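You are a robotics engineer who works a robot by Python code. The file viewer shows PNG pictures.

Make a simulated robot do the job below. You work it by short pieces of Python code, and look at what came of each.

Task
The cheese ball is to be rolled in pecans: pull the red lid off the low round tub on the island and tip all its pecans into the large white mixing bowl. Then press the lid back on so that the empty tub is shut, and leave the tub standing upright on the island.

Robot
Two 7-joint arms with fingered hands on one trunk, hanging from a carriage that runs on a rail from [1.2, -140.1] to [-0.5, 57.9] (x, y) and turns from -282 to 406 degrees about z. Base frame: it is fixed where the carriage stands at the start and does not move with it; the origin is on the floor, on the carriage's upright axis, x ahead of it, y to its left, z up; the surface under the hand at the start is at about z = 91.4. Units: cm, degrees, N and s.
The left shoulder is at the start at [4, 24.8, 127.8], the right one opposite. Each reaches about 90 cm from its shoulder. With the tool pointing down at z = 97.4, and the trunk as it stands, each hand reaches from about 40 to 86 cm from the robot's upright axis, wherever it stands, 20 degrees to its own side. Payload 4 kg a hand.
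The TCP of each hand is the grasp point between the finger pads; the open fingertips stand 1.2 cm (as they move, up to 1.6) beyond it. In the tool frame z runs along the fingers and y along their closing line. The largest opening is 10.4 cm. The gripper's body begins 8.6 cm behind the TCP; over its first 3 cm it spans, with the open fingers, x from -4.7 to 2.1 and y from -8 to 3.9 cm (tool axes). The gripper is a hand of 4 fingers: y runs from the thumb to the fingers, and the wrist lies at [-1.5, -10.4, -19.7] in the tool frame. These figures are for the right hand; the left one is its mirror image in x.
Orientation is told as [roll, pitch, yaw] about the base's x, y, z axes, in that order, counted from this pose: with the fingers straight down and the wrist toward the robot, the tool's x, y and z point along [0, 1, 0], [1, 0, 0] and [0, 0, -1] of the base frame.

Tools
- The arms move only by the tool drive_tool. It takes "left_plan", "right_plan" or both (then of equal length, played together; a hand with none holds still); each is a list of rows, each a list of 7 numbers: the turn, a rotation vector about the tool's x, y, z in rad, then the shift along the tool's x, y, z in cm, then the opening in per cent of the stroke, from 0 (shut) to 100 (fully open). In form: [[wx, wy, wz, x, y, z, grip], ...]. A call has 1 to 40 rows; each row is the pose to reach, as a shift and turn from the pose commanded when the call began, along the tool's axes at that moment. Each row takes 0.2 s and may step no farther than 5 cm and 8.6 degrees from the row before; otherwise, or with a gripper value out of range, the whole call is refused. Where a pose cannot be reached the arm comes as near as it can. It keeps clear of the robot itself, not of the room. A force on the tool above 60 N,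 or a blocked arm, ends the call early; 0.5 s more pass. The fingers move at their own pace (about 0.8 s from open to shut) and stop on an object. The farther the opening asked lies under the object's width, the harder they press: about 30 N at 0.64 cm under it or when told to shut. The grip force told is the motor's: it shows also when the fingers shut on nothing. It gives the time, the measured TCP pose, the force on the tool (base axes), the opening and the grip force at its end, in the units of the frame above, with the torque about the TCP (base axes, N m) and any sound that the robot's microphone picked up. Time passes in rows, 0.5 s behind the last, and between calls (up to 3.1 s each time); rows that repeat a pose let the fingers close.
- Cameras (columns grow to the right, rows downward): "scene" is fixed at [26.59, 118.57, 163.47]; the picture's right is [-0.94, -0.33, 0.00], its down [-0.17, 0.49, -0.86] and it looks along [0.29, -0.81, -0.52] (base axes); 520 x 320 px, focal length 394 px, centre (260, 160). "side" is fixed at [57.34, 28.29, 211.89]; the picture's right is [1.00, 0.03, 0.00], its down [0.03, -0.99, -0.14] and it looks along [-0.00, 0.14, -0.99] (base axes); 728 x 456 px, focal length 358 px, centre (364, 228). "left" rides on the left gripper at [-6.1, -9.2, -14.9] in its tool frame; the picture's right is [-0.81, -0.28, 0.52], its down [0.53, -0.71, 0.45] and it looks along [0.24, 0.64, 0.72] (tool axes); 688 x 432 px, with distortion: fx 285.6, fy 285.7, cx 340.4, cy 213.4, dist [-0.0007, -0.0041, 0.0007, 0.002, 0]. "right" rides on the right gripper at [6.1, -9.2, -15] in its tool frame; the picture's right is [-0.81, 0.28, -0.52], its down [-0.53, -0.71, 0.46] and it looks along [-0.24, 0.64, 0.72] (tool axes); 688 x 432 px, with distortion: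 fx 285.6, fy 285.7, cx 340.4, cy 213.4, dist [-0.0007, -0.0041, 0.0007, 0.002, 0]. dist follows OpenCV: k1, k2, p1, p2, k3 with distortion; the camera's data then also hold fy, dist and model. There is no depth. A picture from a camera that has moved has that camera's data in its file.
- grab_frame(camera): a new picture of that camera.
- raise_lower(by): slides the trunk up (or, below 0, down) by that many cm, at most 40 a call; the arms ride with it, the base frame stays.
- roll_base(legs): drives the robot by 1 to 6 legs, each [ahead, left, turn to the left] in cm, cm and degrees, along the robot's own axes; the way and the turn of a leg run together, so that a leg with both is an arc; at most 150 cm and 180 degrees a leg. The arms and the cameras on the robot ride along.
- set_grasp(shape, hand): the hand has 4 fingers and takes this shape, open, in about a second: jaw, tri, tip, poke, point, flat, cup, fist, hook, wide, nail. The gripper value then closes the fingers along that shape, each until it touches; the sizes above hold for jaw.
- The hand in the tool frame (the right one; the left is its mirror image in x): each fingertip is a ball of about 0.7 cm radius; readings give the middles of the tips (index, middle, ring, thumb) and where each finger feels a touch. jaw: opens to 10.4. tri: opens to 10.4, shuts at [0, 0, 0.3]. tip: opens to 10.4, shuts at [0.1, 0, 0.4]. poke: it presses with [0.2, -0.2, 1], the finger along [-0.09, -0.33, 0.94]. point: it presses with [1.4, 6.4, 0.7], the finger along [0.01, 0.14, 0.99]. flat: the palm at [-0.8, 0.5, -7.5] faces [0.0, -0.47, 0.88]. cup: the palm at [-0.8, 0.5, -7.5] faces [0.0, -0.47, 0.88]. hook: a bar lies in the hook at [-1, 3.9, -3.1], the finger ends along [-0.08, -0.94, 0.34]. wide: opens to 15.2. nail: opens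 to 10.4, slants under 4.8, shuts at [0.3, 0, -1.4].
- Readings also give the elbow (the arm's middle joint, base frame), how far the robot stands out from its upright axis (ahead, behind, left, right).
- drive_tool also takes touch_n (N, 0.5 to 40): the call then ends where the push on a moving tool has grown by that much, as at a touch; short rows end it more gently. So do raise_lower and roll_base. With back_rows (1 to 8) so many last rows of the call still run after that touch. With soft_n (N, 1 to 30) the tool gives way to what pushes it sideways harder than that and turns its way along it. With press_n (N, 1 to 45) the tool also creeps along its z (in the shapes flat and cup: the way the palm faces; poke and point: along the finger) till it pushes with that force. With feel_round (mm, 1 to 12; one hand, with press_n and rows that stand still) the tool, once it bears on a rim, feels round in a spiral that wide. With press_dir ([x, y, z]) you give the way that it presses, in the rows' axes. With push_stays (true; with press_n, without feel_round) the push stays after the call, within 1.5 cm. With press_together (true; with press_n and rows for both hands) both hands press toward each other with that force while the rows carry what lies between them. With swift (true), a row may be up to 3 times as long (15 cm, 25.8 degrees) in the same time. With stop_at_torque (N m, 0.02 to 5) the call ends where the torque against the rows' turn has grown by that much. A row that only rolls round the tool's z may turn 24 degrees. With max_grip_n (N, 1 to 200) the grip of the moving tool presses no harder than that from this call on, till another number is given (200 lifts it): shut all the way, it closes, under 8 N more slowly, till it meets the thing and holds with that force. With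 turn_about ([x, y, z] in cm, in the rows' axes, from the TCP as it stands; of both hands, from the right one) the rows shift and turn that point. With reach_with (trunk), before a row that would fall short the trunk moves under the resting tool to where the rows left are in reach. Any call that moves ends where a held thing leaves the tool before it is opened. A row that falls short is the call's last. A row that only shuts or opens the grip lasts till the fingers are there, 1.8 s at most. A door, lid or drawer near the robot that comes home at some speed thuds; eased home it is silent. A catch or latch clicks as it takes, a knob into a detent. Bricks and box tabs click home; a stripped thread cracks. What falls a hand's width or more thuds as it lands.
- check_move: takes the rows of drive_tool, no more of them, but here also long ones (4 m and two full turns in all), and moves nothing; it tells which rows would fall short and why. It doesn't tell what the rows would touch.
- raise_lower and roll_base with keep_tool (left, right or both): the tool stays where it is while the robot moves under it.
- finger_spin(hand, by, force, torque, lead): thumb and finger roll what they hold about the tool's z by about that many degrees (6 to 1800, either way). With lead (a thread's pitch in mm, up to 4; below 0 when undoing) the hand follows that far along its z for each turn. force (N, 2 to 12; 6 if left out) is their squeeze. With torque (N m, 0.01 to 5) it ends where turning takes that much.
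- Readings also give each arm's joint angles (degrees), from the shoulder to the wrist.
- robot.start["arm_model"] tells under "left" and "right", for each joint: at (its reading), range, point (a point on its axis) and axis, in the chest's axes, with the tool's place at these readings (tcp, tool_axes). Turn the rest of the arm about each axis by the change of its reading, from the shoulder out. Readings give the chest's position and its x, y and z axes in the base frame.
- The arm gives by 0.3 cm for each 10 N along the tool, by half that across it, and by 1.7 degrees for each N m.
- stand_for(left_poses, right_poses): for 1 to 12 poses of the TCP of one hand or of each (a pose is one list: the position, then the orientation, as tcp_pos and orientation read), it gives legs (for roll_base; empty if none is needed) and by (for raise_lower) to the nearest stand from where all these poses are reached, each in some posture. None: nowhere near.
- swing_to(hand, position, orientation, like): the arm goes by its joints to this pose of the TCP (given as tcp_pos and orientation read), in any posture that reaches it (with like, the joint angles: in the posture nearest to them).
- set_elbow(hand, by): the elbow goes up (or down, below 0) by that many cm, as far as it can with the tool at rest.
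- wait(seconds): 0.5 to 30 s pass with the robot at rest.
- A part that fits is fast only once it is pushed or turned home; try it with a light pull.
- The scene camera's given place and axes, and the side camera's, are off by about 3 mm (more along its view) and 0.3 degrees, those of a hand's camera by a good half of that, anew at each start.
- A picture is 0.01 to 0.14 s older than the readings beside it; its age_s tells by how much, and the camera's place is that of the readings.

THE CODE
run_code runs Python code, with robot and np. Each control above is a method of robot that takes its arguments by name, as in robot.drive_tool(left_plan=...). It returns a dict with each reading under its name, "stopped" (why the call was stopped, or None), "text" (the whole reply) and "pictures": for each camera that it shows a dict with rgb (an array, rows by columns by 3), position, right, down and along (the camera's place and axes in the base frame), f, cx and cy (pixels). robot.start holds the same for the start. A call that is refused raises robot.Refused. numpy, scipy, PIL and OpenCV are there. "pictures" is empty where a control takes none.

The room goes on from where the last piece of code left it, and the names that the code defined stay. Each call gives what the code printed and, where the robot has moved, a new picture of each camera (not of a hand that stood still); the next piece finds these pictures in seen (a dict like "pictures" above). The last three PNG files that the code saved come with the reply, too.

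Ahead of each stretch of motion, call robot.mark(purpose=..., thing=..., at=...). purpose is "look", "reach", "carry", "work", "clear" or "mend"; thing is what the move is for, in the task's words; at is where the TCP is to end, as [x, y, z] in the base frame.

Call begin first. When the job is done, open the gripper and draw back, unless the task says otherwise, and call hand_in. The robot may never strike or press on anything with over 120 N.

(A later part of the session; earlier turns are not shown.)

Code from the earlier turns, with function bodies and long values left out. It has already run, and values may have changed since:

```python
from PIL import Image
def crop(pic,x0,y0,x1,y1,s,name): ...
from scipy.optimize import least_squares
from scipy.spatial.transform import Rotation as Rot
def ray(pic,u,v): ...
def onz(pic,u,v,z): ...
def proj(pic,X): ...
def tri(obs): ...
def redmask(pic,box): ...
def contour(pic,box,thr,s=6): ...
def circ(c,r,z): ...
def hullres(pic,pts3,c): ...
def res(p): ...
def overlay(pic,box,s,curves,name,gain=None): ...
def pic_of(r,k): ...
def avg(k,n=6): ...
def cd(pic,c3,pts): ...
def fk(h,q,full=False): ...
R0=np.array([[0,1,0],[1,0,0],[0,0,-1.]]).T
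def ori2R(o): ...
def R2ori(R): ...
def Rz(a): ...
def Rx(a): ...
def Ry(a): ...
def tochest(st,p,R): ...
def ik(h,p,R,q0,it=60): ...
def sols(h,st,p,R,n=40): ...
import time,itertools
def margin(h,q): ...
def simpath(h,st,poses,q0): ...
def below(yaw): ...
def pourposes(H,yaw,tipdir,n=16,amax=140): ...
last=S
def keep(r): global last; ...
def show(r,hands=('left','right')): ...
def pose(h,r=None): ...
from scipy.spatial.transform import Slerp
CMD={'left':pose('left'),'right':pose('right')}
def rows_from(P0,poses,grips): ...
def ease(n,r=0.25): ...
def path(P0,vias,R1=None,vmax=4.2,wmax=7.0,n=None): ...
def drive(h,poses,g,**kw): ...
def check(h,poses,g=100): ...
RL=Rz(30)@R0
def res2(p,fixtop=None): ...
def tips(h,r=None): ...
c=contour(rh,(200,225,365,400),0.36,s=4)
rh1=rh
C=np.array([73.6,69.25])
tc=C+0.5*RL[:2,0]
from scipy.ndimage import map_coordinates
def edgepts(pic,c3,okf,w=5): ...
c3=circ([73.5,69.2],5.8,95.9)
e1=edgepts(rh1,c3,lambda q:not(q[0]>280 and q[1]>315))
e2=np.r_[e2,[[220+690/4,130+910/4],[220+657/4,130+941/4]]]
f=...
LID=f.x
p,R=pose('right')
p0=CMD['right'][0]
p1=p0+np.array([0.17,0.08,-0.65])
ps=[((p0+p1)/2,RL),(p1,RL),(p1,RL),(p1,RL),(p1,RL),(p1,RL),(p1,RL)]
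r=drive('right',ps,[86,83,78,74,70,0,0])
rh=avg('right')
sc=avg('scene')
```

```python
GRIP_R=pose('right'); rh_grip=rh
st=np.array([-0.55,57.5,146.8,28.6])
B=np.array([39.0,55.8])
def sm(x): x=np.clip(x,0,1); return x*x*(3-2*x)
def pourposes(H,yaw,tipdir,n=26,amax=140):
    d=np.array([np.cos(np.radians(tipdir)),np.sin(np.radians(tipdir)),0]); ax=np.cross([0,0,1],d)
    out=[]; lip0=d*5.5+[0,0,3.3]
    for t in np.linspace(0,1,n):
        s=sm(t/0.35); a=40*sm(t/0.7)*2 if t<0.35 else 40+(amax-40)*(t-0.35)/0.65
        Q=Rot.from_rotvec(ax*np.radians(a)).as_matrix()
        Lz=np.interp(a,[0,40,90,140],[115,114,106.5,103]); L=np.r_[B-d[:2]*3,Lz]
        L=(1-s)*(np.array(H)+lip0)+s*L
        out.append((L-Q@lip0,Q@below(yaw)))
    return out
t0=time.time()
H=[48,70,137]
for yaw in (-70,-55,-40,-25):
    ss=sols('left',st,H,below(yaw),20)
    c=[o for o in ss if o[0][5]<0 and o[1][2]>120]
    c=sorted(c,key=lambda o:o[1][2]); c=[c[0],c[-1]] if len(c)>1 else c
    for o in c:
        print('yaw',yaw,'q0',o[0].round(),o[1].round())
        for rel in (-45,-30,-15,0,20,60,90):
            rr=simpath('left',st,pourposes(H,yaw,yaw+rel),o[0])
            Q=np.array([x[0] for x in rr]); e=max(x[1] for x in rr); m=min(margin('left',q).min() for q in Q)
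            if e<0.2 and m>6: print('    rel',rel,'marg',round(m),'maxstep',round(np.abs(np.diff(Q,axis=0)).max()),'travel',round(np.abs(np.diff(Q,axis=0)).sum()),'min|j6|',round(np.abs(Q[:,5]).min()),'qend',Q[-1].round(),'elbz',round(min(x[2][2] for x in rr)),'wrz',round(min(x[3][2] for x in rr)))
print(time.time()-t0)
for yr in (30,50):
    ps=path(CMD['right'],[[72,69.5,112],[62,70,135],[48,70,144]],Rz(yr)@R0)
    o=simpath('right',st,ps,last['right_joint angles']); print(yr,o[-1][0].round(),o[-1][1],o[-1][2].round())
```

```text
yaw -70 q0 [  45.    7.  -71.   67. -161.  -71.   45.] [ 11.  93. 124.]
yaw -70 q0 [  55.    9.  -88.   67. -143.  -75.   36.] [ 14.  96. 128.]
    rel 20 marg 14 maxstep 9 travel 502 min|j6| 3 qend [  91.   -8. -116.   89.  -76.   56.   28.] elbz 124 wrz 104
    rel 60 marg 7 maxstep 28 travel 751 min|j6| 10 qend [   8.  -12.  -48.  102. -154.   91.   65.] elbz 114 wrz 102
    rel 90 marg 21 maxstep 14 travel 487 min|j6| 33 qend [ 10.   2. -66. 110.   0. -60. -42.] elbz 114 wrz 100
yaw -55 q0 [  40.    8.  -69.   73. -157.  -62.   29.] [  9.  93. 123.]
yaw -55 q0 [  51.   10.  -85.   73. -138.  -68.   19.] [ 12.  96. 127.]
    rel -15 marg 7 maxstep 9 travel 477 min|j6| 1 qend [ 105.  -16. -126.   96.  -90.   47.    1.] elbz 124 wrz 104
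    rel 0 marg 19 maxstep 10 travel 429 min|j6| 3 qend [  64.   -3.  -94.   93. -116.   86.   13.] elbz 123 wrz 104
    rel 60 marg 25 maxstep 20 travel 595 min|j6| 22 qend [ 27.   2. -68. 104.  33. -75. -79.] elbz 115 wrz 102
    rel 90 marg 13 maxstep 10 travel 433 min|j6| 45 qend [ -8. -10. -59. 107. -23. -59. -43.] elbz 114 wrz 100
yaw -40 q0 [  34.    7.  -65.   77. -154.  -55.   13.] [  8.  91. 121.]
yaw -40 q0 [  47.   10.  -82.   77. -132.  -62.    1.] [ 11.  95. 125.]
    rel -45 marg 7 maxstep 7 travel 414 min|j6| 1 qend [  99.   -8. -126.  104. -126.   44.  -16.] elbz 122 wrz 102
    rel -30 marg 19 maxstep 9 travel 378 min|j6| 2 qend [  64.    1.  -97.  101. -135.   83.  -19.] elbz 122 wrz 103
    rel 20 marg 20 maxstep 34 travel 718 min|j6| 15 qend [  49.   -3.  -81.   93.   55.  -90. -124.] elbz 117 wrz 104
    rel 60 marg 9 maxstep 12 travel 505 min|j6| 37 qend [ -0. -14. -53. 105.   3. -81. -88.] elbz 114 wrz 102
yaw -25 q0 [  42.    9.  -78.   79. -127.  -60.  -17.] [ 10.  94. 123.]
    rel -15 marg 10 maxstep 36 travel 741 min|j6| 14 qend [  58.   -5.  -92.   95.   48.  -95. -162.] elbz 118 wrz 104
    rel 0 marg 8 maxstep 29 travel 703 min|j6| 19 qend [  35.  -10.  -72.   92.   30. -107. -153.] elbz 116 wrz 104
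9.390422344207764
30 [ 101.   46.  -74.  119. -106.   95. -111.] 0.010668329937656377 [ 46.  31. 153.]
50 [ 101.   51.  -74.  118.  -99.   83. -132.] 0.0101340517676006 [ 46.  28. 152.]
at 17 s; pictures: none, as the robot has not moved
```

```python
H=np.array([48,70,137.]); YL=-45; RB=below(YL)
pc,Rc=tochest(st,H,RB)
qL,e,pts=ik('left',pc,Rc,[49,10,-84,76,-133,-64,7]); print(qL.round(1),e,Rz(st[3])@pts[3]+st[:3])
q0=np.array(last['left_joint angles'])
for t in np.linspace(0,1,11):
    p,R,pts,_=fk('left',q0+(qL-q0)*t,True); Cq=Rz(st[3])
    print(round(t,1),(Cq@p+st[:3]).round(),(Cq@R)[:,2],'elbow',(Cq@pts[3]+st[:3]).round(),'wrist',(Cq@pts[5]+st[:3]).round())
print(R2ori(RB))
sd=avg('side')
overlay(sd,(150,105,350,235),5,[],'a.png')
for z in (100,105,110,115): print(z,onz(sd,205,121,z))
```

```text
[  49.2   10.7  -83.8   76.3 -133.1  -64.2    7. ] 0.0045863048860586494 [ 11.36  95.74 125.84]
0.0 [  5. 117. 154.] [-0.  0. -1.] elbow [-24. 110. 145.] wrist [ -5. 113. 174.]
0.1 [  5. 127. 147.] [-0.03  0.04 -1.  ] elbow [-24. 110. 140.] wrist [ -3. 119. 167.]
0.2 [  4. 134. 139.] [-0.16  0.09 -0.98] elbow [-22. 109. 136.] wrist [  1. 124. 159.]
0.3 [  5. 138. 131.] [-0.34  0.18 -0.92] elbow [-19. 108. 132.] wrist [  6. 126. 150.]
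0.4 [  8. 140. 125.] [-0.53  0.32 -0.79] elbow [-16. 107. 129.] wrist [ 12. 125. 141.]
0.5 [ 14. 139. 123.] [-0.63  0.53 -0.56] elbow [-12. 106. 126.] wrist [ 20. 120. 134.]
0.6 [ 23. 135. 125.] [-0.6   0.76 -0.25] elbow [ -7. 105. 124.] wrist [ 27. 113. 128.]
0.7 [ 34. 126. 129.] [-0.41  0.9   0.13] elbow [ -2. 103. 123.] wrist [ 33. 104. 124.]
0.8 [ 45. 111. 134.] [-0.16  0.83  0.53] elbow [  3. 101. 123.] wrist [ 37.  94. 122.]
0.9 [ 50.  91. 138.] [0.03 0.51 0.86] elbow [  7.  98. 124.] wrist [ 39.  85. 119.]
1.0 [ 48.  70. 137.] [-0. -0.  1.] elbow [ 11.  96. 126.] wrist [ 40.  76. 117.]
[180.   0. -45.]
100 [  3.13  78.61 100.  ]
105 [  5.55  76.37 105.  ]
110 [  7.97  74.12 110.  ]
115 [ 10.4   71.87 115.  ]
at 17 s; pictures: a.png
```

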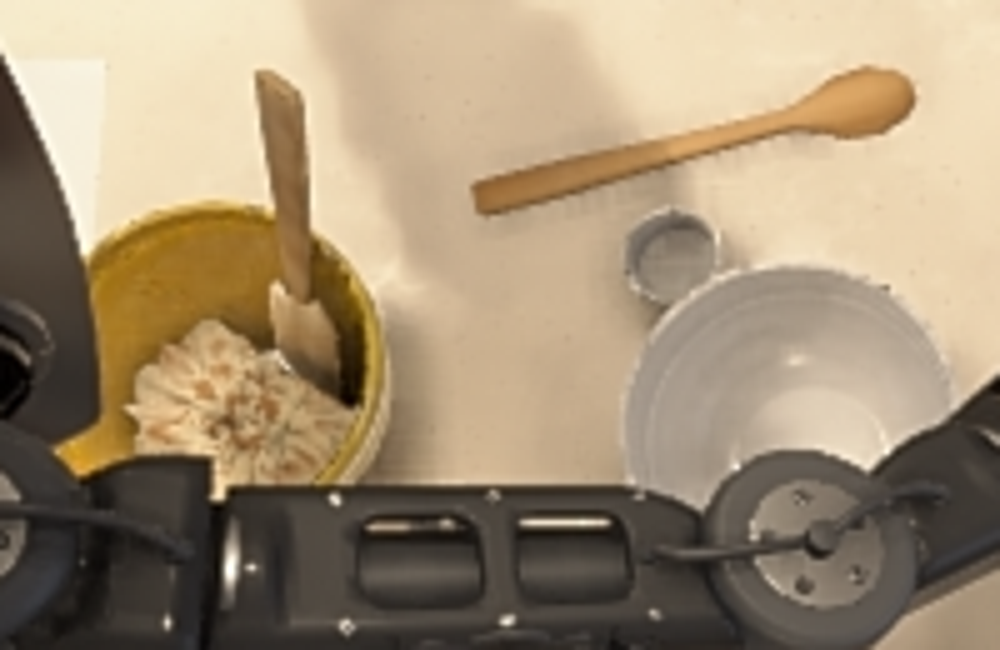

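```python
robot.mark(purpose='reach',thing='body of the tub',at=[48,70,137])
r=keep(robot.set_grasp(shape='wide',hand='left'))
try:
    r=keep(robot.swing_to(hand='left',position=[48,70,137],orientation=[180,0,-45],like=[float(x) for x in qL])); show(r)
    CMD['left']=(H.copy(),RB)
except robot.Refused as e: print('refused',e)
```

```text
refused it found no way there; nothing moved
at 18 s; pictures: scene, left, side
```

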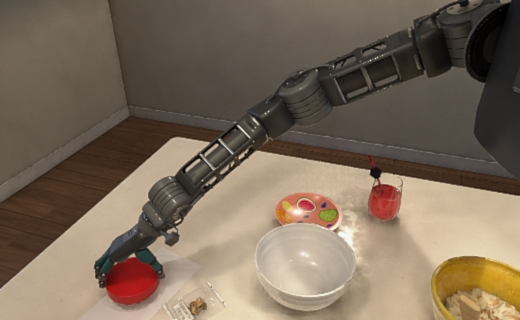

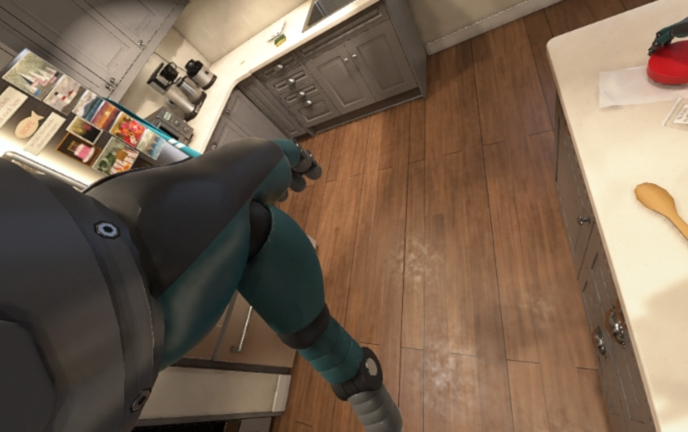

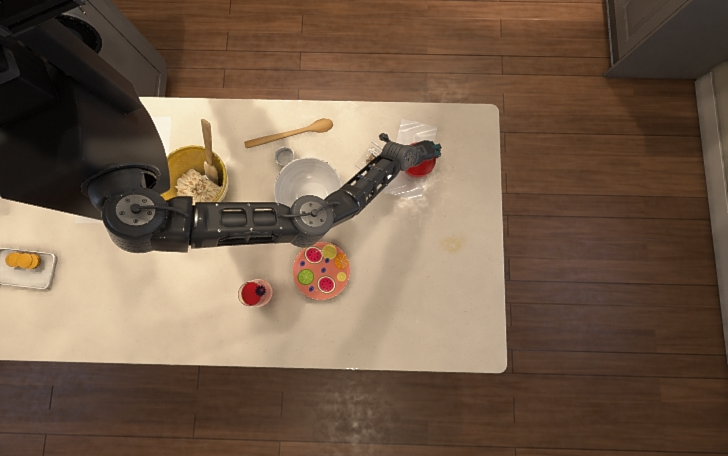

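```python
CMD['left']=pose('left')
q0=np.array(last['left_joint angles']); Cq=Rz(st[3])
def jointpath(q0,q1,pw,n=200):
    out=[]
    for t in np.linspace(0,1,n):
        s=np.array([t**a if a>=1 else 1-(1-t)**(1/a) for a in pw])
        p,R=fk('left',q0+(q1-q0)*s); out.append((Cq@p+st[:3],Cq@R))
    return out
def resample(fine,vmax=4.4,wmax=7.8,r=0.12):
    c=[0]
    for a,b in zip(fine,fine[1:]):
        c.append(c[-1]+max(np.linalg.norm(a[0]-b[0])/vmax,np.degrees(Rot.from_matrix(a[1].T@b[1]).magnitude())/wmax)+1e-9)
    c=np.array(c); PP=np.array([f[0] for f in fine]); sl=Slerp(c,Rot.from_matrix([f[1] for f in fine]))
    n=max(1,int(c[-1]))
    while np.diff(np.r_[0,ease(n,r)]).max()*c[-1]>1.0: n+=1
    ss=np.clip(ease(n,r)*c[-1],0,c[-1])
    return [(np.array([np.interp(s,c,PP[:,k]) for k in range(3)]),sl(s).as_matrix()) for s in ss]
def fixends(fine,P0,P1):
    n=len(fine); d0=P0[0]-fine[0][0]; d1=P1[0]-fine[-1][0]
    w0=Rot.from_matrix(P0[1]@fine[0][1].T).as_rotvec(); w1=Rot.from_matrix(P1[1]@fine[-1][1].T).as_rotvec()
    return [(p+d0*(1-t)+d1*t,Rot.from_rotvec(w0*(1-t)+w1*t).as_matrix()@R) for (p,R),t in zip(fine,np.linspace(0,1,n))]
cands={}
for nm,pw in [('lin',[1]*7),('armfirst',[.6,.6,.6,1.5,1.2,1,1]),('armfirst2',[.5,.6,.6,2,1,.7,1]),('a3',[.7,.7,.8,2,.8,.6,1])]:
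    fine=fixends(jointpath(q0,qL,pw),CMD['left'],(H,RB)); ps=resample(fine); cands[nm]=ps
    o=simpath('left',st,ps,q0); Q=np.array([x[0] for x in o]); PP=np.array([p for p,_ in ps])
    print(nm,len(ps),'len',np.linalg.norm(np.diff(PP,axis=0),axis=1).sum().round(),'err',round(max(x[1] for x in o),2),'qend',Q[-1].round(),'maxstep',np.abs(np.diff(Q,axis=0)).max().round(),'marg',round(min(margin('left',q).min() for q in Q)),'minz',PP[:,2].min().round(),'elb',round(min(x[2][2] for x in o)),'wr',round(min(x[3][2] for x in o)))
    print(PP[::4].round().tolist())
    if len(ps)<=40: print(check('left',ps)[:300])
```

```text
lin 36 len 132.0 err 18.38 qend [-63. 143.  41. 125. -84. -54.  -1.] maxstep 13.0 marg 3 minz 123.0 elb 141 wr 129
[[5.0, 117.0, 154.0], [5.0, 128.0, 146.0], [5.0, 138.0, 132.0], [12.0, 140.0, 123.0], [25.0, 134.0, 125.0], [37.0, 123.0, 130.0], [46.0, 109.0, 135.0], [50.0, 92.0, 138.0], [49.0, 75.0, 138.0]]
left hand would fall short: row 18, 19, 20, 21, 22, 23, 24, 25, 26, 27, 28, 29, 30, 31, 32, 33, 34, 35, 36 (row 18: joint 1, 2 at its end (1 is at the shoulder); short by 3.7 cm and 7.0 degrees; another posture of the arm reaches the last pose; with reach_with the robot looks for a place from which 
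armfirst 37 len 116.0 err 20.15 qend [-63. 135.  42. 129. -88. -47.  -0.] maxstep 12.0 marg 3 minz 114.0 elb 140 wr 133
[[5.0, 117.0, 153.0], [8.0, 122.0, 142.0], [15.0, 123.0, 126.0], [27.0, 119.0, 115.0], [39.0, 114.0, 115.0], [47.0, 107.0, 122.0], [51.0, 98.0, 130.0], [52.0, 86.0, 136.0], [50.0, 75.0, 138.0], [48.0, 70.0, 137.0]]
left hand would fall short: row 16, 17, 18, 19, 20, 21, 22, 23, 24, 25, 26, 27, 28, 29, 30, 31, 32, 33, 34, 35, 36, 37 (row 16: joint 1, 2 at its end (1 is at the shoulder); short by 1.0 cm and 3.0 degrees; another posture of the arm reaches the last pose; with reach_with the robot looks for a place
armfirst2 34 len 112.0 err 18.38 qend [-62. 143.  40. 125. -83. -54.  -1.] maxstep 11.0 marg 4 minz 124.0 elb 141 wr 136
[[5.0, 117.0, 153.0], [8.0, 125.0, 143.0], [18.0, 128.0, 129.0], [33.0, 123.0, 124.0], [44.0, 114.0, 128.0], [50.0, 102.0, 134.0], [52.0, 89.0, 139.0], [50.0, 77.0, 140.0], [48.0, 70.0, 137.0]]
left hand would fall short: row 17, 18, 19, 20, 21, 22, 23, 24, 25, 26, 27, 28, 29, 30, 31, 32, 33, 34 (row 17: joint 1, 2 at its end (1 is at the shoulder); short by 3.3 cm and 7.0 degrees; another posture of the arm reaches the last pose; with reach_with the robot looks for a place from which the 
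a3 32 len 118.0 err 18.1 qend [-63. 143.  41. 124. -84. -55.  -2.] maxstep 22.0 marg 3 minz 131.0 elb 140 wr 134
[[5.0, 117.0, 154.0], [6.0, 128.0, 145.0], [13.0, 136.0, 133.0], [26.0, 133.0, 132.0], [37.0, 122.0, 137.0], [45.0, 107.0, 142.0], [49.0, 91.0, 144.0], [48.0, 74.0, 140.0]]
left hand would fall short: row 18, 19, 20, 21, 22, 23, 24, 25, 26, 27, 28, 29, 30, 31, 32 (row 18: joint 1, 2 at its end (1 is at the shoulder); short by 4.0 cm and 7.0 degrees; another posture of the arm reaches the last pose; with reach_with the robot looks for a place from which the rows are in
at 18 s; pictures: scene, side
```

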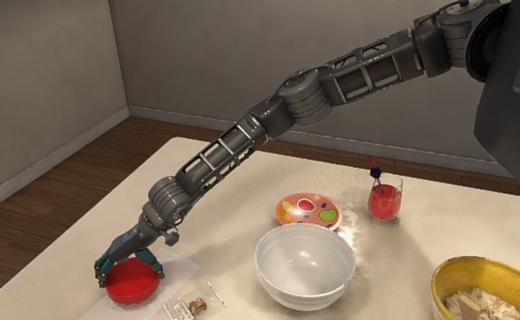

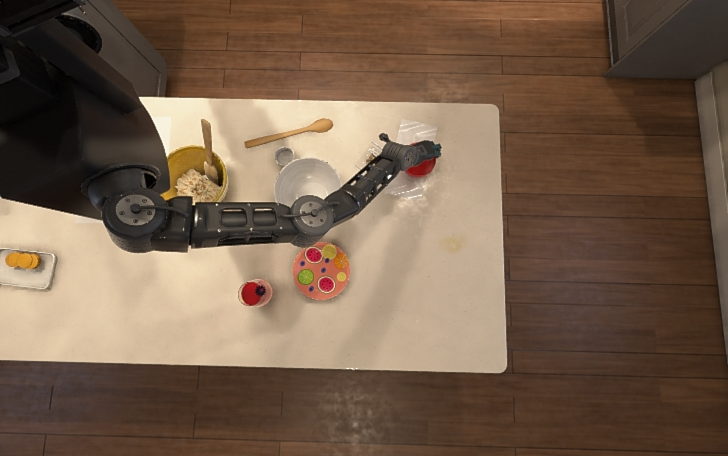

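```python
base=fixends(jointpath(q0,qL,[1]*7,60),CMD['left'],(H,RB))
slb=Slerp(np.linspace(0,1,60),Rot.from_matrix([b[1] for b in base]))
Wt=np.array([1.5,-10.4,-19.7])
W0=CMD['left'][0]+CMD['left'][1]@Wt; W1=H+RB@Wt
rs=np.random.RandomState(1); found=[]; t0=time.time()
def mk(x):
    v1=x[:3];v2=x[3:6];a=x[6]; tt=np.linspace(0,1,60); out=[]
    for t in tt:
        W=(1-t)**3*W0+3*t*(1-t)**2*v1+3*t*t*(1-t)*v2+t**3*W1
        R=slb(np.clip(t**a,0,1)).as_matrix()
        R=Rot.from_rotvec(x[7:10]*np.sin(np.pi*t)).as_matrix()@R
        out.append((W-R@Wt,R))
    return out
def ev(x):
    ps=resample(mk(x))
    if len(ps)>40: return None
    q=q0.copy(); Q=[q]; el=[]
    for p,R in ps:
        q,e,pts=ik('left',*tochest(st,p,R),q,20)
        if e>0.3 or q[1]>92: return None
        Q.append(q); el.append(Cq@pts[3]+st[:3])
    Q=np.array(Q); PP=np.array([p for p,_ in ps]); el=np.array(el)
    return dict(x=x,ps=ps,Q=Q,n=len(ps),L=np.linalg.norm(np.diff(PP,axis=0),axis=1).sum(),step=np.abs(np.diff(Q,axis=0)).max(),marg=min(margin('left',q).min() for q in Q[4:]),minz=PP[:,2].min(),elb=el[-1],elbmin=el[:,2].min())
while time.time()-t0<45:
    x=np.r_[W0+(W1-W0)/3+rs.normal(0,14,3),W0+(W1-W0)*2/3+rs.normal(0,12,3),rs.uniform(.8,2.0),rs.normal(0,.3,3)]
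    o=ev(x)
    if o: found.append(o)
print(len(found))
for o in sorted(found,key=lambda o:o['L']+3*o['step']-2*min(o['marg'],15))[:12]:
    print(o['n'],round(o['L']),round(o['step']),round(o['marg']),round(o['minz']),o['elb'].round(),round(o['elbmin']),o['Q'][-1].round(),o['x'].round(1))
```

```text
3
39 114 25 3 110 [ 17.  97. 134.] 122 [  69.    8. -111.   76. -105.  -80.   -2.] [  0.4 116.7 119.7  34.6  91.8 133.2   1.9  -0.1  -0.   -0.3]
39 128 29 3 118 [ 10.  95. 124.] 115 [  45.   10.  -78.   76. -139.  -62.   10.] [-10.5 129.9 115.7  23.3  80.7 127.8   1.3   0.4  -0.1   0.5]
37 105 37 3 131 [ 11.  96. 126.] 117 [  49.   11.  -84.   76. -133.  -64.    7.] [  2.4 118.4 133.5  10.9  94.9 147.7   1.9   0.6  -0.3   0.4]
at 18 s; pictures: none, as the robot has not moved
```

```python
def cost(o): return o['L']*0.5+3*o['step']-2*min(o['marg'],15)+2*max(0,120-o['minz'])+2*max(0,118-o['elbmin'])+2*abs(o['elb'][2]-127)
pool=sorted(found,key=cost); t0=time.time()
while time.time()-t0<80:
    b=pool[min(len(pool)-1,int(rs.exponential(1.5)))]
    sg=rs.choice([0.3,0.6,1.0])
    x=b['x']+sg*np.r_[rs.normal(0,7,6),rs.normal(0,.2),rs.normal(0,.18,3)]
    if x[6]<0.7: continue
    o=ev(x)
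    if o: pool=sorted(pool+[o],key=cost)[:12]
for o in pool[:4]:
    print(round(cost(o)),o['n'],round(o['L']),round(o['step']),round(o['marg']),round(o['minz']),o['elb'].round(),round(o['elbmin']),o['Q'][-1].round(),o['x'].round(1))
    print('   ',check('left',o['ps'])[:200])
o=pool[0]
for (p,R),q in list(zip(o['ps'],o['Q'][1:]))[::3]: print(p.round(),R[:,2].round(1),q.round())
```

```text
65 33 100 14 16 137 [ 11.  96. 126.] 125 [  50.   11.  -84.   76. -132.  -64.    7.] [  1.5 124.3 128.8  22.8  97.9 141.6   1.1   0.9  -0.3  -0.3]
    left hand would fall short: row 33 (row 33: the arm would meet the robot's body; short by 0.6 cm and 233.0 degrees; another posture of the arm reaches the last pose; with reach_with the robot looks fo
66 34 101 14 14 137 [ 12.  96. 126.] 126 [  50.   11.  -85.   76. -131.  -65.    6.] [ -0.4 125.3 128.5  25.6  94.5 145.5   1.1   1.   -0.4  -0.2]
    left hand would fall short: row 34 (row 34: the arm would meet the robot's body; short by 0.7 cm and 233.0 degrees; another posture of the arm reaches the last pose; with reach_with the robot looks fo
66 33 102 15 19 137 [ 12.  96. 127.] 126 [  52.   11.  -88.   76. -128.  -66.    5.] [  4.3 125.8 127.8  23.7 102.5 139.9   1.2   0.9  -0.3  -0.2]
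    left hand would fall short: row 33 (row 33: the arm would meet the robot's body; short by 0.6 cm and 232.0 degrees; another posture of the arm reaches the last pose; with reach_with the robot looks fo
67 33 103 15 20 136 [ 12.  96. 127.] 125 [  52.   11.  -88.   76. -129.  -66.    5.] [  1.5 128.1 128.1  24.4  99.8 139.    1.3   0.8  -0.2  -0.3]
    left hand would fall short: row 33 (row 33: the arm would meet the robot's body; short by 0.6 cm and 232.0 degrees; another posture of the arm reaches the last pose; with reach_with the robot looks fo
[  5. 117. 153.] [ 0.  0. -1.] [ -16.   80.   72.  115.   92. -109.   16.]
[  8. 124. 147.] [ 0.1  0.2 -1. ] [-21.  70.  67. 121.  73. -94.  10.]
[ 11. 131. 142.] [ 0.1  0.5 -0.8] [-26.  61.  55. 126.  41. -69.  17.]
[ 13. 134. 141.] [ 0.1  0.8 -0.6] [-25.  59.  38. 128.  -1. -61.  38.]
[ 14. 131. 142.] [-0.1  1.  -0.3] [-16.  64.  15. 128. -36. -77.  51.]
[ 17. 124. 145.] [-0.3  0.9  0.1] [  8.  65. -19. 127. -61. -93.  39.]
[ 23. 114. 148.] [-0.4  0.8  0.4] [ 23.  53. -39. 123. -87. -89.  17.]
[ 30. 104. 149.] [-0.3  0.7  0.7] [  32.   42.  -52.  116. -102.  -79.    4.]
[ 38.  93. 147.] [-0.1  0.5  0.9] [  38.   33.  -62.  107. -111.  -69.   -1.]
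[ 44.  82. 143.] [-0.   0.3  1. ] [  44.   24.  -72.   95. -120.  -63.    0.]
[ 48.  72. 138.] [0.  0.1 1. ] [  48.   14.  -82.   81. -130.  -63.    5.]
at 18 s; pictures: scene, side
```

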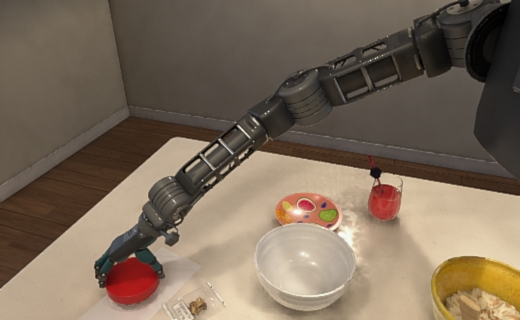

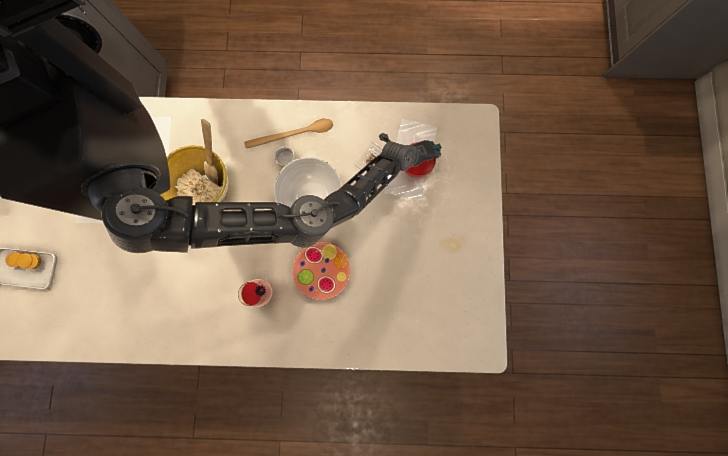

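```python
def rows_from(P0,poses,grips):
    p0,Q0=P0; out=[]; prev=np.zeros(3)
    for (p,R),g in zip(poses,grips):
        rv=Rot.from_matrix(Q0.T@R).as_rotvec(); a=np.linalg.norm(rv)
        if a>1e-6:
            alt=rv*(a-2*np.pi)/a
            if np.linalg.norm(alt-prev)<np.linalg.norm(rv-prev): rv=alt
        prev=rv
        out.append([float(x) for x in np.r_[rv,Q0.T@(np.array(p)-p0),g]])
    return out
ps=pool[0]['ps']
rw=np.array(rows_from(CMD['left'],ps,[100]*len(ps)))
print('rotvec steps',np.degrees(np.linalg.norm(np.diff(rw[:,:3],axis=0),axis=1)).round(1))
t=check('left',ps); print(t)
if t.startswith('every'):
    try:
        r=drive('left',ps,np.linspace(100,88,len(ps))); show(r)
    except robot.Refused as e: print('refused',e)
```

```text
rotvec steps [2.6 4.4 6.8 7.7 7.7 7.7 7.7 7.7 7.7 7.7 7.7 7.8 7.8 7.9 7.9 8.  8.1 7.8 7.3 6.9 6.6 6.4 6.2 6.1 6.  6.  6.  6.2 6.1 4.6 3.1 1.4]
every row is in reach
left fingertips at the last pose, as now bent (base frame): [[54.4, 64.7, 135.7], [53.2, 63.5, 135.8], [52.0, 62.3, 135.5], [42.2, 75.8, 135.6]]
stopped: None t 24.6
   left_tcp_pos : [48.21, 70.17, 137.13]
   left_orientation : [-179.8, 0.0, -45.3]
   left_wrist_force : [0.6, -0.2, 0.3]
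   left_wrist_torque : [0.0, -0.05, 0.0]
   left_width : 13.27
   left_gripper_force : 0.0
   left_shape : wide
   left_fingertips : [[-0.62, 7.43, -0.65], [1.14, 7.4, -0.5], [2.75, 7.49, -0.88], [0.02, -7.44, -0.74]]
   left_joint angles : [48.9, 10.6, -83.1, 76.1, -133.9, -63.8, 7.7]
   left_elbow : [11.34, 95.89, 125.7]
   right_tcp_pos : [73.57, 69.72, 95.16]
   right_orientation : [0.0, 0.1, 30.1]
   right_wrist_force : [-0.9, 0.5, 3.4]
   right_wrist_torque : [-0.03, 0.02, -0.03]
   right_width : 11.68
   right_gripper_force : 29.5
   right_shape : wide
   right_fingertips : [[0.65, 6.5, -0.19], [-1.02, 6.69, -0.09], [-2.69, 6.34, -0.17], [0.01, -5.94, 0.07]]
   right_touch : [[0.5, 6.06, -0.5], [-1.07, 6.36, -0.1], [-2.61, 5.87, -0.4], [-0.05, -5.5, -0.37]]
   right_joint angles : [60.7, 25.1, -90.7, 45.2, -126.5, 29.9, -139.7]
   right_elbow : [43.62, 40.95, 131.81]
   left joints allow a turn about the tool's z of : [70.0, -70.0]
   trunk travel left (down, up) : [-59.0, 17.3]
   robot x, y, heading : [-0.59, 57.69, 28.4]
   stands out : [79.0, 9.4, 34.8, 42.1]
   chest position : [-0.54, 57.52, 146.78]
   chest axes : [[0.8778, 0.479, 0.0003], [-0.479, 0.8778, 0.0001], [-0.0002, -0.0002, 1.0]]
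at 25 s; pictures: scene, left, side
```

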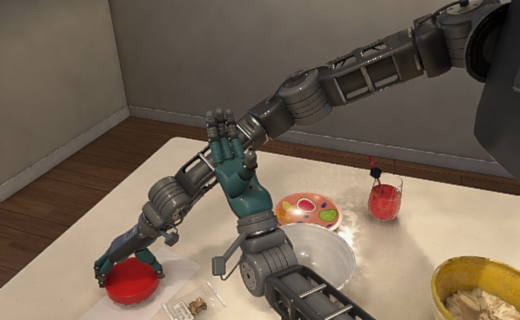

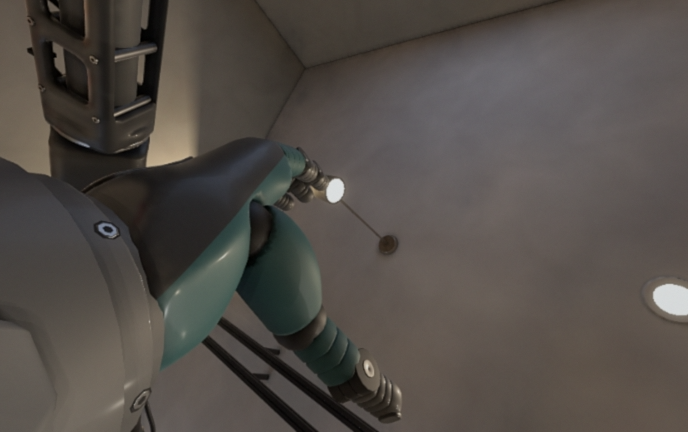

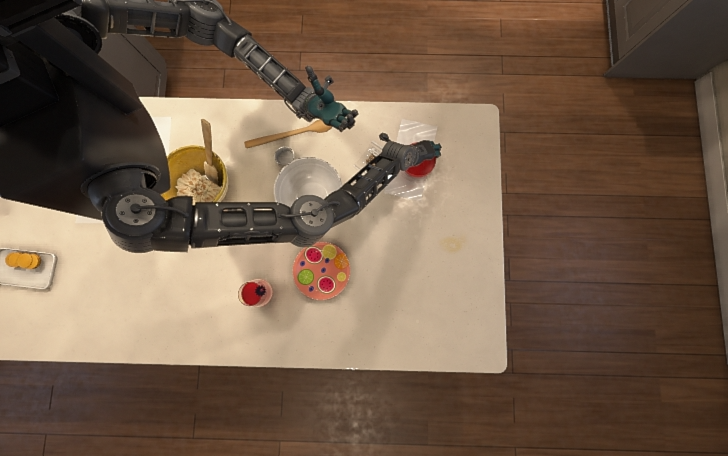

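```python
CMD['left']=(H.copy(),RB)
lp=last['pictures']['left'] if 'left' in last['pictures'] else seen['left']
for zc in (240,260,280):
    X=onz(lp,387,244,zc); o,d=ray(lp,334,189); t=np.linalg.norm(X[:2]-o[:2])/np.linalg.norm(d[:2]); print(zc,X,o+d*t)
for rel in (-30,-20,-10,0):
    fine=pourposes(H,YL,YL+rel,n=120); ps=resample(fine,wmax=6)
    rr=simpath('left',st,ps,last['left_joint angles']); Q=np.array([x[0] for x in rr])
    print(rel,len(ps),'err',round(max(x[1] for x in rr),2),'marg',round(min(margin('left',q).min() for q in Q)),'step',np.abs(np.diff(Q,axis=0)).max().round(),Q[-1].round(),check('left',ps)[:150])
```

```text
240 [ 80.46  13.35 240.  ] [ 81.56  13.92 190.66]
260 [ 86.32   1.88 260.  ] [ 87.6    2.55 202.29]
280 [ 92.17  -9.59 280.  ] [ 93.64  -8.82 213.92]
-30 28 err 0.01 marg 14 step 7.0 [  88.   -5. -115.  101. -118.   62.  -10.] every row is in reach
left fingertips at the last pose, as now bent (base frame): [[41.7, 62.7, 105.6], [40.1, 62.9, 105.0], [38.6, 63.3, 104.8], [36.
-20 28 err 0.01 marg 20 step 9.0 [  64.   -1.  -96.   98. -129.   86.   -8.] every row is in reach
left fingertips at the last pose, as now bent (base frame): [[39.2, 63.0, 105.2], [37.6, 62.6, 104.8], [36.0, 62.6, 104.7], [38.
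-10 28 err 0.02 marg 12 step 12.0 [  42.   -4.  -77.   95. -145.  103.   -6.] every row is in reach
left fingertips at the last pose, as now bent (base frame): [[36.8, 62.4, 104.9], [35.3, 61.6, 104.7], [33.8, 61.1, 104.8], [40.
0 28 err 0.02 marg 2 step 16.0 [  25.  -12.  -62.   93. -162.  111.   -4.] every row is in reach
left fingertips at the last pose, as now bent (base frame): [[34.7, 61.2, 104.8], [33.5, 59.9, 104.7], [32.2, 59.0, 105.0], [42.
at 25 s; pictures: scene, side
```

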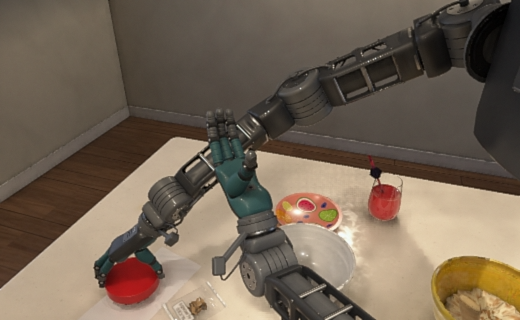

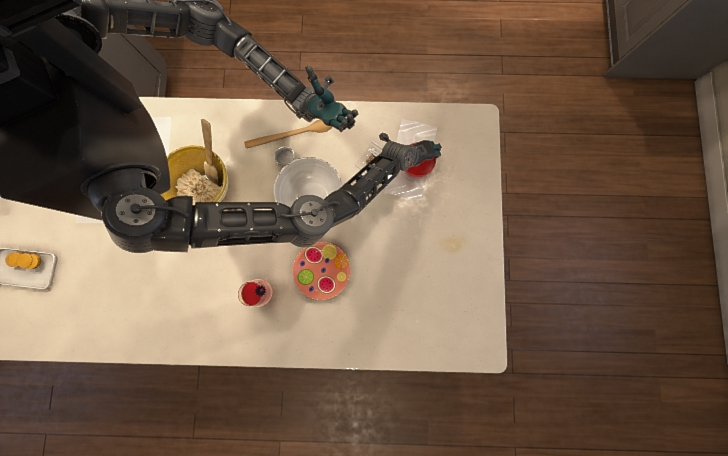

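```python
robot.mark(purpose='carry',thing='tub, by its red lid, to the left hand',at=[48,70,140.5])
p0=CMD['right'][0]
ps=[(p0+[0,0,z],RL) for z in (0.4,1.2,2.0,2.5,2.5,2.5)]
r=drive('right',ps,0); show(r,('right',))
rh=avg('right'); sc=avg('scene')
overlay(sc,(60,220,200,320),8,[],'c.png')
a=overlay(rh,(220,130,450,432),3,[],'a.png'); b=overlay(rh_grip,(220,130,450,432),3,[],'a.png')
Image.fromarray(np.hstack([b,a])).save('a.png')
```

```text
stopped: None t 26.0
   right_tcp_pos : [73.52, 69.69, 97.48]
   right_orientation : [0.0, 0.1, 30.1]
   right_wrist_force : [-0.2, -0.8, -2.1]
   right_mean force : [-0.11, 0.16, -1.16]
   right_wrist_torque : [0.03, 0.02, -0.02]
   right_width : 11.68
   right_gripper_force : 29.5
   right_shape : wide
   right_fingertips : [[0.65, 6.5, -0.19], [-1.02, 6.69, -0.09], [-2.69, 6.34, -0.17], [0.01, -5.94, 0.07]]
   right_touch : [[0.55, 6.06, -0.58], [-1.16, 6.28, -0.14], [-2.6, 5.86, -0.4], [-0.07, -5.49, -0.35]]
   right_joint angles : [62.7, 27.8, -90.6, 50.5, -127.4, 32.8, -138.0]
   right_elbow : [44.16, 39.21, 132.91]
   right joints allow a turn about the tool's z of : [60.0, -10.0]
   trunk travel left (down, up) : [-59.0, 17.3]
   robot x, y, heading : [-0.59, 57.69, 28.4]
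   stands out : [79.1, 9.4, 34.8, 43.7]
   chest position : [-0.56, 57.49, 146.78]
   chest axes : [[0.8778, 0.479, -0.0001], [-0.479, 0.8778, -0.0001], [0.0001, 0.0001, 1.0]]
at 26 s; pictures: scene, right, side, c.png, a.png
```

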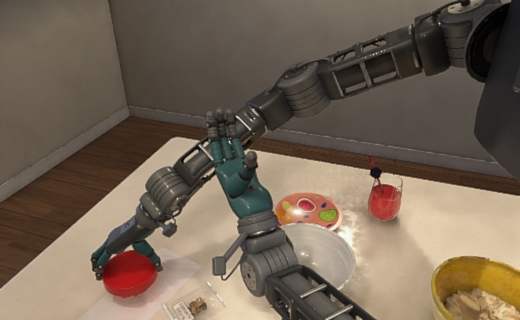

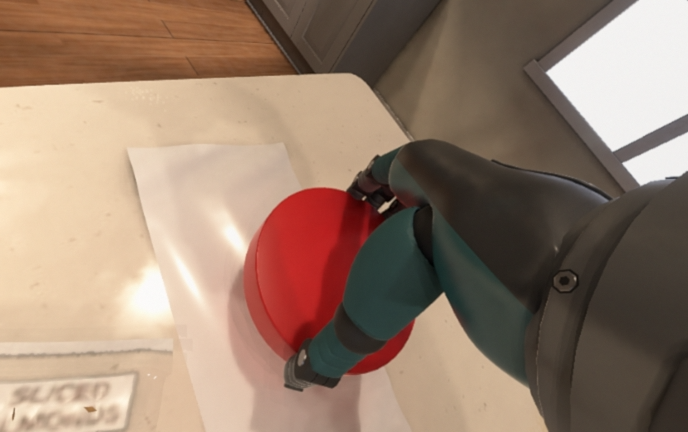

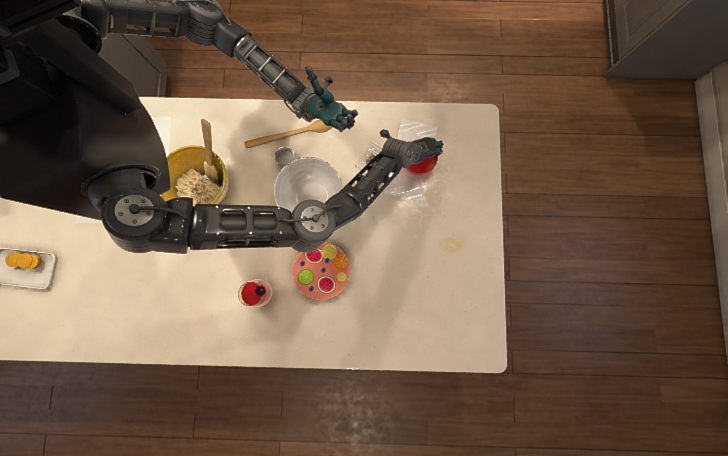

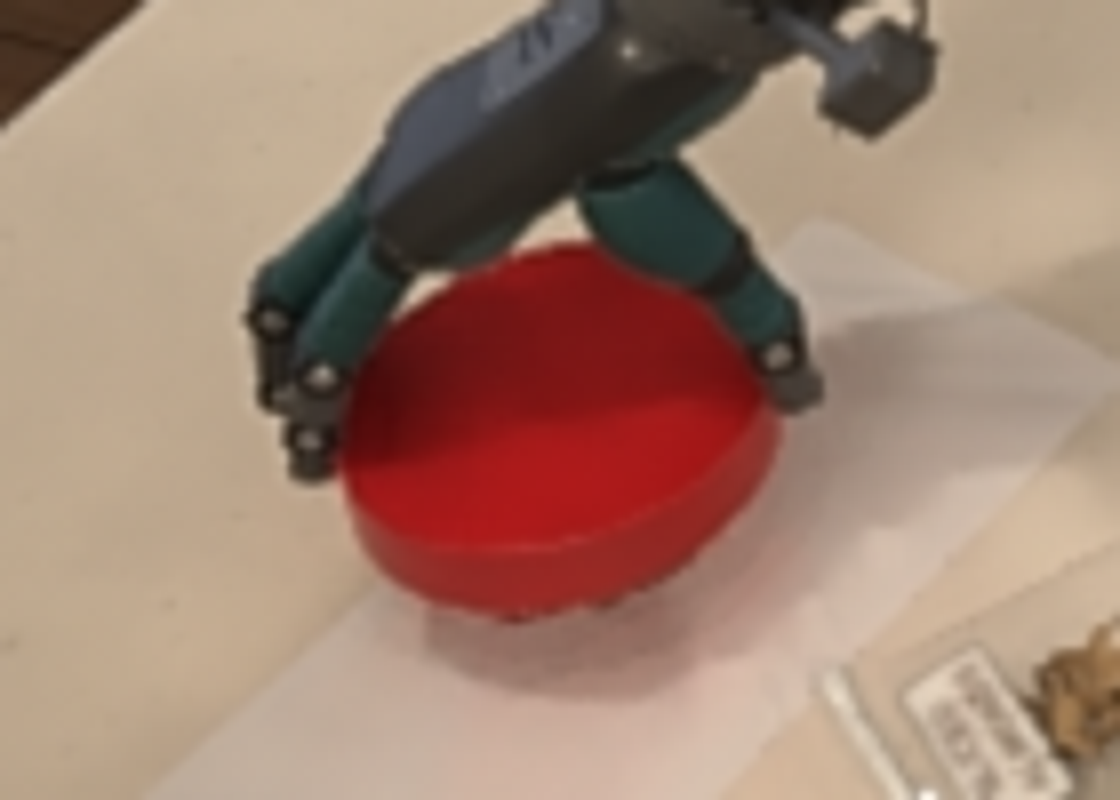

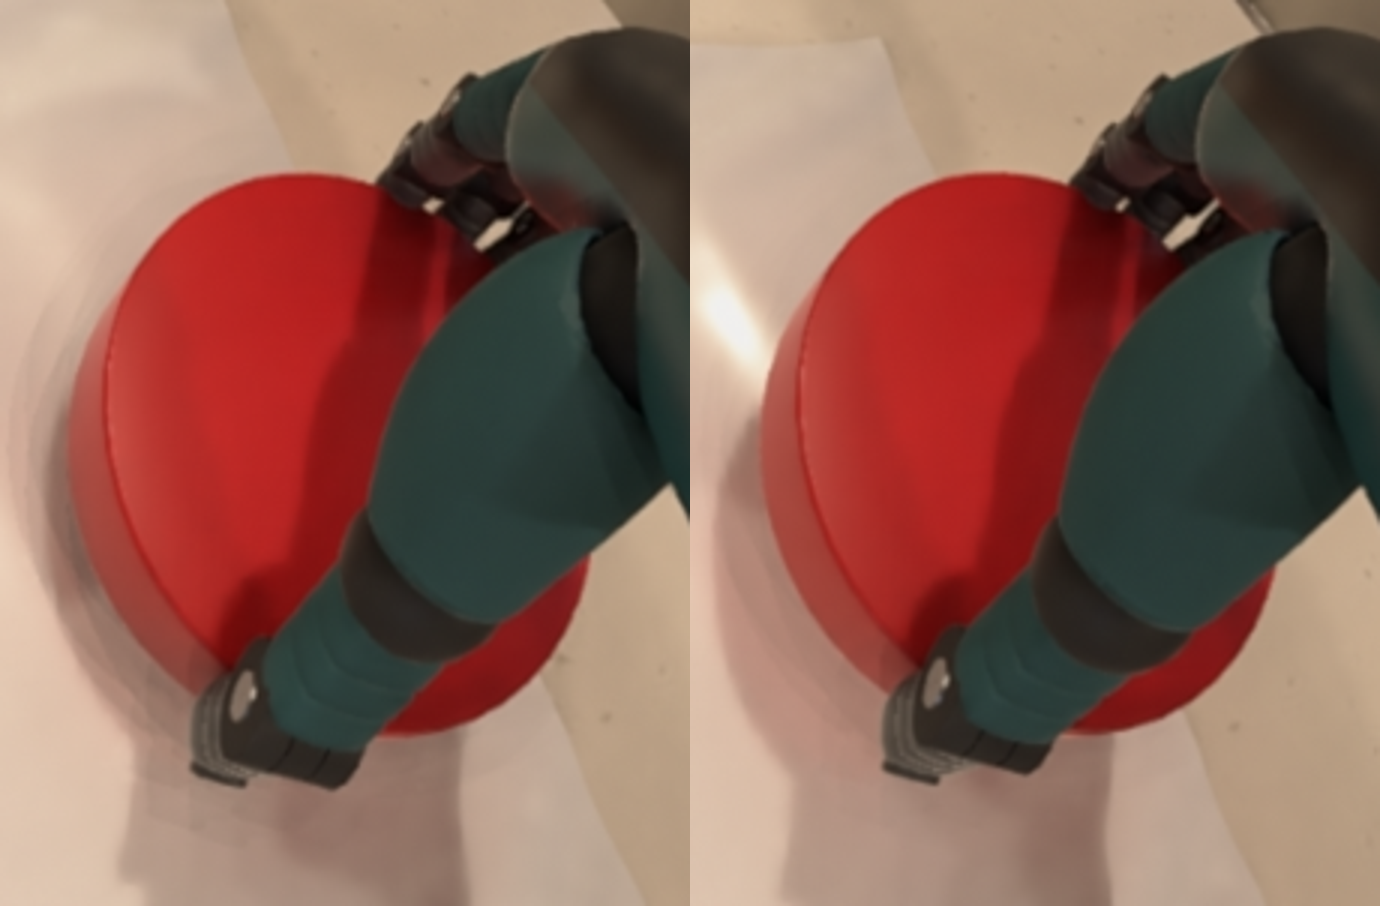

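```python
def handspheres(h,p,R,tub=None):
    s=1 if h=='right' else -1
    L=[([0.6*s,7,-0.5],1.0),([-2.7*s,7,-0.5],1.0),([0.6*s,7,-4],1.3),([-2.7*s,7,-4],1.3),([0,-7,-0.5],1.0),([0,-5,-4],1.3),([0,-3,-7],2),([-1*s,2,-9],3.7),([-1*s,-3,-12],4),([-1.5*s,-7,-15.5],4.5),([-1.5*s,-10.4,-19.7],6),([6.1*s,-9.2,-16],2.8)]
    if tub is not None:
        for a in np.arange(0,360,30): L.append((np.array(tub)+3.7*np.array([np.cos(np.radians(a)),np.sin(np.radians(a)),0]),2.6))
    return [(p+R@np.array(c),r_) for c,r_ in L]
def armspheres(el,wr): return [(el+(wr-el)*t,5.0) for t in np.linspace(0,1,9)]
def mind(A,Bs): return min(np.linalg.norm(a-b)-ra-rb for a,ra in A for b,rb in Bs)
RH=Rz(45)@R0
TUB_R=np.array([-0.55,0.28,0]); TUB_L=np.array([0.55,0.25,0])
cen=H+RB@TUB_L
tR=cen-RH@TUB_R; tR[2]=137+3.65+3.0
ps=path(CMD['right'],[[75,68,112],[73,67.5,131],[63,68.5,145],tR],RH,vmax=3.6)
o=simpath('right',st,ps,last['right_joint angles'])
Ls=handspheres('left',H,RB)+armspheres(np.array(last['left_elbow']),H+RB@Wt)
for (p,R),x in zip(ps,o): print(p.round(1),round(x[1],2),round(mind(handspheres('right',p,R,tub=[-.55,.28,1.5])+armspheres(x[2],x[3]),Ls),1),x[0].round())
t=check('right',ps,0); print(t)
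```

```text
[73.6 69.7 98. ] 0.0 8.2 [  63.   28.  -91.   51. -128.   33. -138.]
[73.7 69.6 99. ] 0.02 8.0 [  64.   30.  -90.   53. -127.   34. -138.]
[ 73.9  69.3 100.5] 0.0 7.8 [  65.   31.  -90.   56. -127.   36. -138.]
[ 74.1  69.1 102.5] 0.0 7.6 [  67.   33.  -90.   59. -126.   37. -139.]
[ 74.4  68.8 105. ] 0.0 7.5 [  68.   35.  -89.   62. -124.   40. -141.]
[ 74.7  68.4 107.9] 0.0 7.3 [  71.   38.  -89.   65. -122.   42. -142.]
[ 75.   68.1 111.2] 0.0 7.2 [  73.   40.  -88.   68. -120.   45. -144.]
[ 75.1  67.8 114.4] 0.0 7.1 [  76.   42.  -87.   71. -118.   48. -146.]
[ 75.1  67.6 117.6] 0.0 6.8 [  78.   43.  -86.   73. -116.   50. -148.]
[ 75.   67.5 120.8] 0.0 6.9 [  81.   44.  -85.   75. -114.   53. -150.]
[ 74.6  67.4 124.1] 0.0 7.1 [  83.   45.  -84.   77. -112.   56. -151.]
[ 74.   67.4 127.3] 0.0 8.1 [  86.   46.  -83.   78. -110.   60. -152.]
[ 73.1  67.5 130.6] 0.0 9.6 [  88.   47.  -82.   80. -109.   63. -152.]
[ 71.9  67.6 134. ] 0.0 11.0 [  91.   47.  -81.   82. -107.   66. -152.]
[ 70.4  67.8 137.2] 0.0 9.9 [  94.   47.  -80.   84. -106.   70. -152.]
[ 68.6  68.  140.2] 0.0 8.9 [  96.   48.  -79.   87. -104.   73. -151.]
[ 66.5  68.2 142.6] 0.0 7.6 [  98.   48.  -78.   89. -103.   76. -150.]
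[ 64.   68.4 144.5] 0.0 6.6 [ 100.   48.  -77.   93. -102.   79. -147.]
[ 61.3  68.6 145.5] 0.0 5.6 [ 101.   49.  -76.   97. -101.   81. -144.]
[ 58.2  68.9 145.8] 0.0 4.7 [ 102.   50.  -76.  102. -101.   82. -141.]
[ 55.2  69.1 145.6] 0.0 4.0 [ 102.   50.  -76.  108. -101.   83. -137.]
[ 52.6  69.3 145.1] 0.0 3.5 [ 102.   51.  -75.  112. -100.   84. -133.]
[ 50.5  69.4 144.5] 0.0 3.0 [ 102.   51.  -75.  116. -101.   84. -130.]
[ 48.8  69.5 144.1] 0.0 2.8 [ 102.   51.  -75.  118. -101.   85. -128.]
[ 47.8  69.6 143.8] 0.02 2.8 [ 102.   51.  -75.  120. -101.   85. -126.]
[ 47.2  69.6 143.6] 0.0 2.9 [ 102.   51.  -75.  121. -101.   85. -125.]
every row is in reach
right fingertips at the last pose, as now bent (base frame): [[51.4, 74.6, 143.9], [52.7, 73.5, 143.8], [53.6, 72.1, 143.8], [43.0, 65.4, 143.6]]
at 26 s; pictures: scene, side
```

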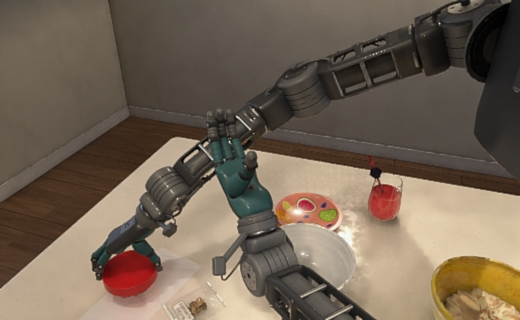

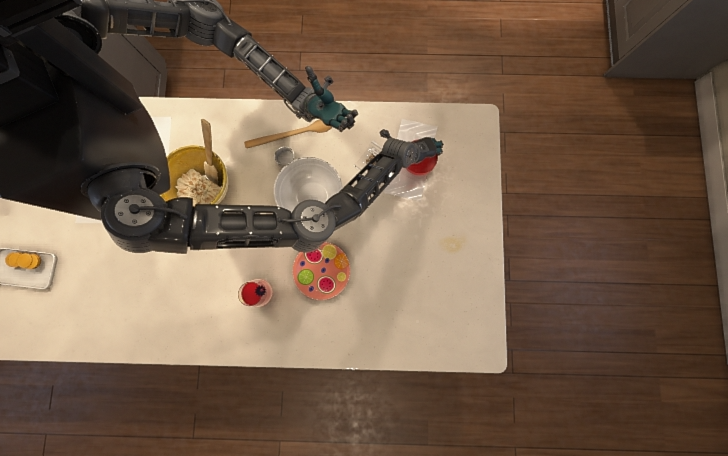

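```python
r=drive('right',ps,0); show(r)
rh=avg('right'); sc=avg('scene'); lf=avg('left')
overlay(sc,(160,30,320,190),7,[(tips('right'),(0,255,0)),(tips('left'),(0,255,255))],'c.png')
overlay(lf,(220,130,480,432),4,[(tips('right'),(0,255,0)),(tips('left'),(0,255,255))],'a.png',gain=(0,1.5))
```

```text
stopped: None t 31.5
   left_tcp_pos : [48.17, 70.15, 137.12]
   left_orientation : [-180.0, 0.1, -45.1]
   left_wrist_force : [0.5, 0.9, 0.5]
   left_wrist_torque : [0.01, 0.0, 0.0]
   left_width : 13.26
   left_gripper_force : 0.0
   left_shape : wide
   left_fingertips : [[-0.62, 7.43, -0.65], [1.14, 7.4, -0.5], [2.75, 7.49, -0.88], [0.02, -7.44, -0.74]]
   left_joint angles : [48.9, 10.6, -83.1, 76.1, -133.9, -63.8, 7.7]
   left_elbow : [11.34, 95.89, 125.7]
   right_tcp_pos : [47.07, 69.59, 143.57]
   right_orientation : [-0.1, 0.0, 44.8]
   right_wrist_force : [0.4, -0.9, -1.7]
   right_wrist_torque : [0.0, 0.01, 0.0]
   right_width : 11.72
   right_gripper_force : 29.9
   right_shape : wide
   right_fingertips : [[0.65, 6.5, -0.19], [-1.02, 6.69, -0.09], [-2.69, 6.34, -0.17], [-0.1, -5.97, 0.07]]
   right_touch : [[0.52, 6.05, -0.54], [-1.06, 6.15, -0.12], [-2.58, 5.79, -0.43], [-0.01, -5.6, -0.4]]
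   right_joint angles : [100.4, 50.2, -73.2, 121.0, -101.7, 86.5, -125.4]
   right_elbow : [45.59, 28.38, 152.03]
   right joints allow a turn about the tool's z of : [320.0, -30.0]
   trunk travel left (down, up) : [-59.0, 17.3]
   robot x, y, heading : [-0.59, 57.69, 28.4]
   stands out : [56.1, 9.4, 34.8, 55.1]
   chest position : [-0.56, 57.5, 146.78]
   chest axes : [[0.8778, 0.479, -0.0001], [-0.479, 0.8778, 0.0], [0.0001, 0.0, 1.0]]
at 32 s; pictures: scene, right, side, c.png, a.png
```

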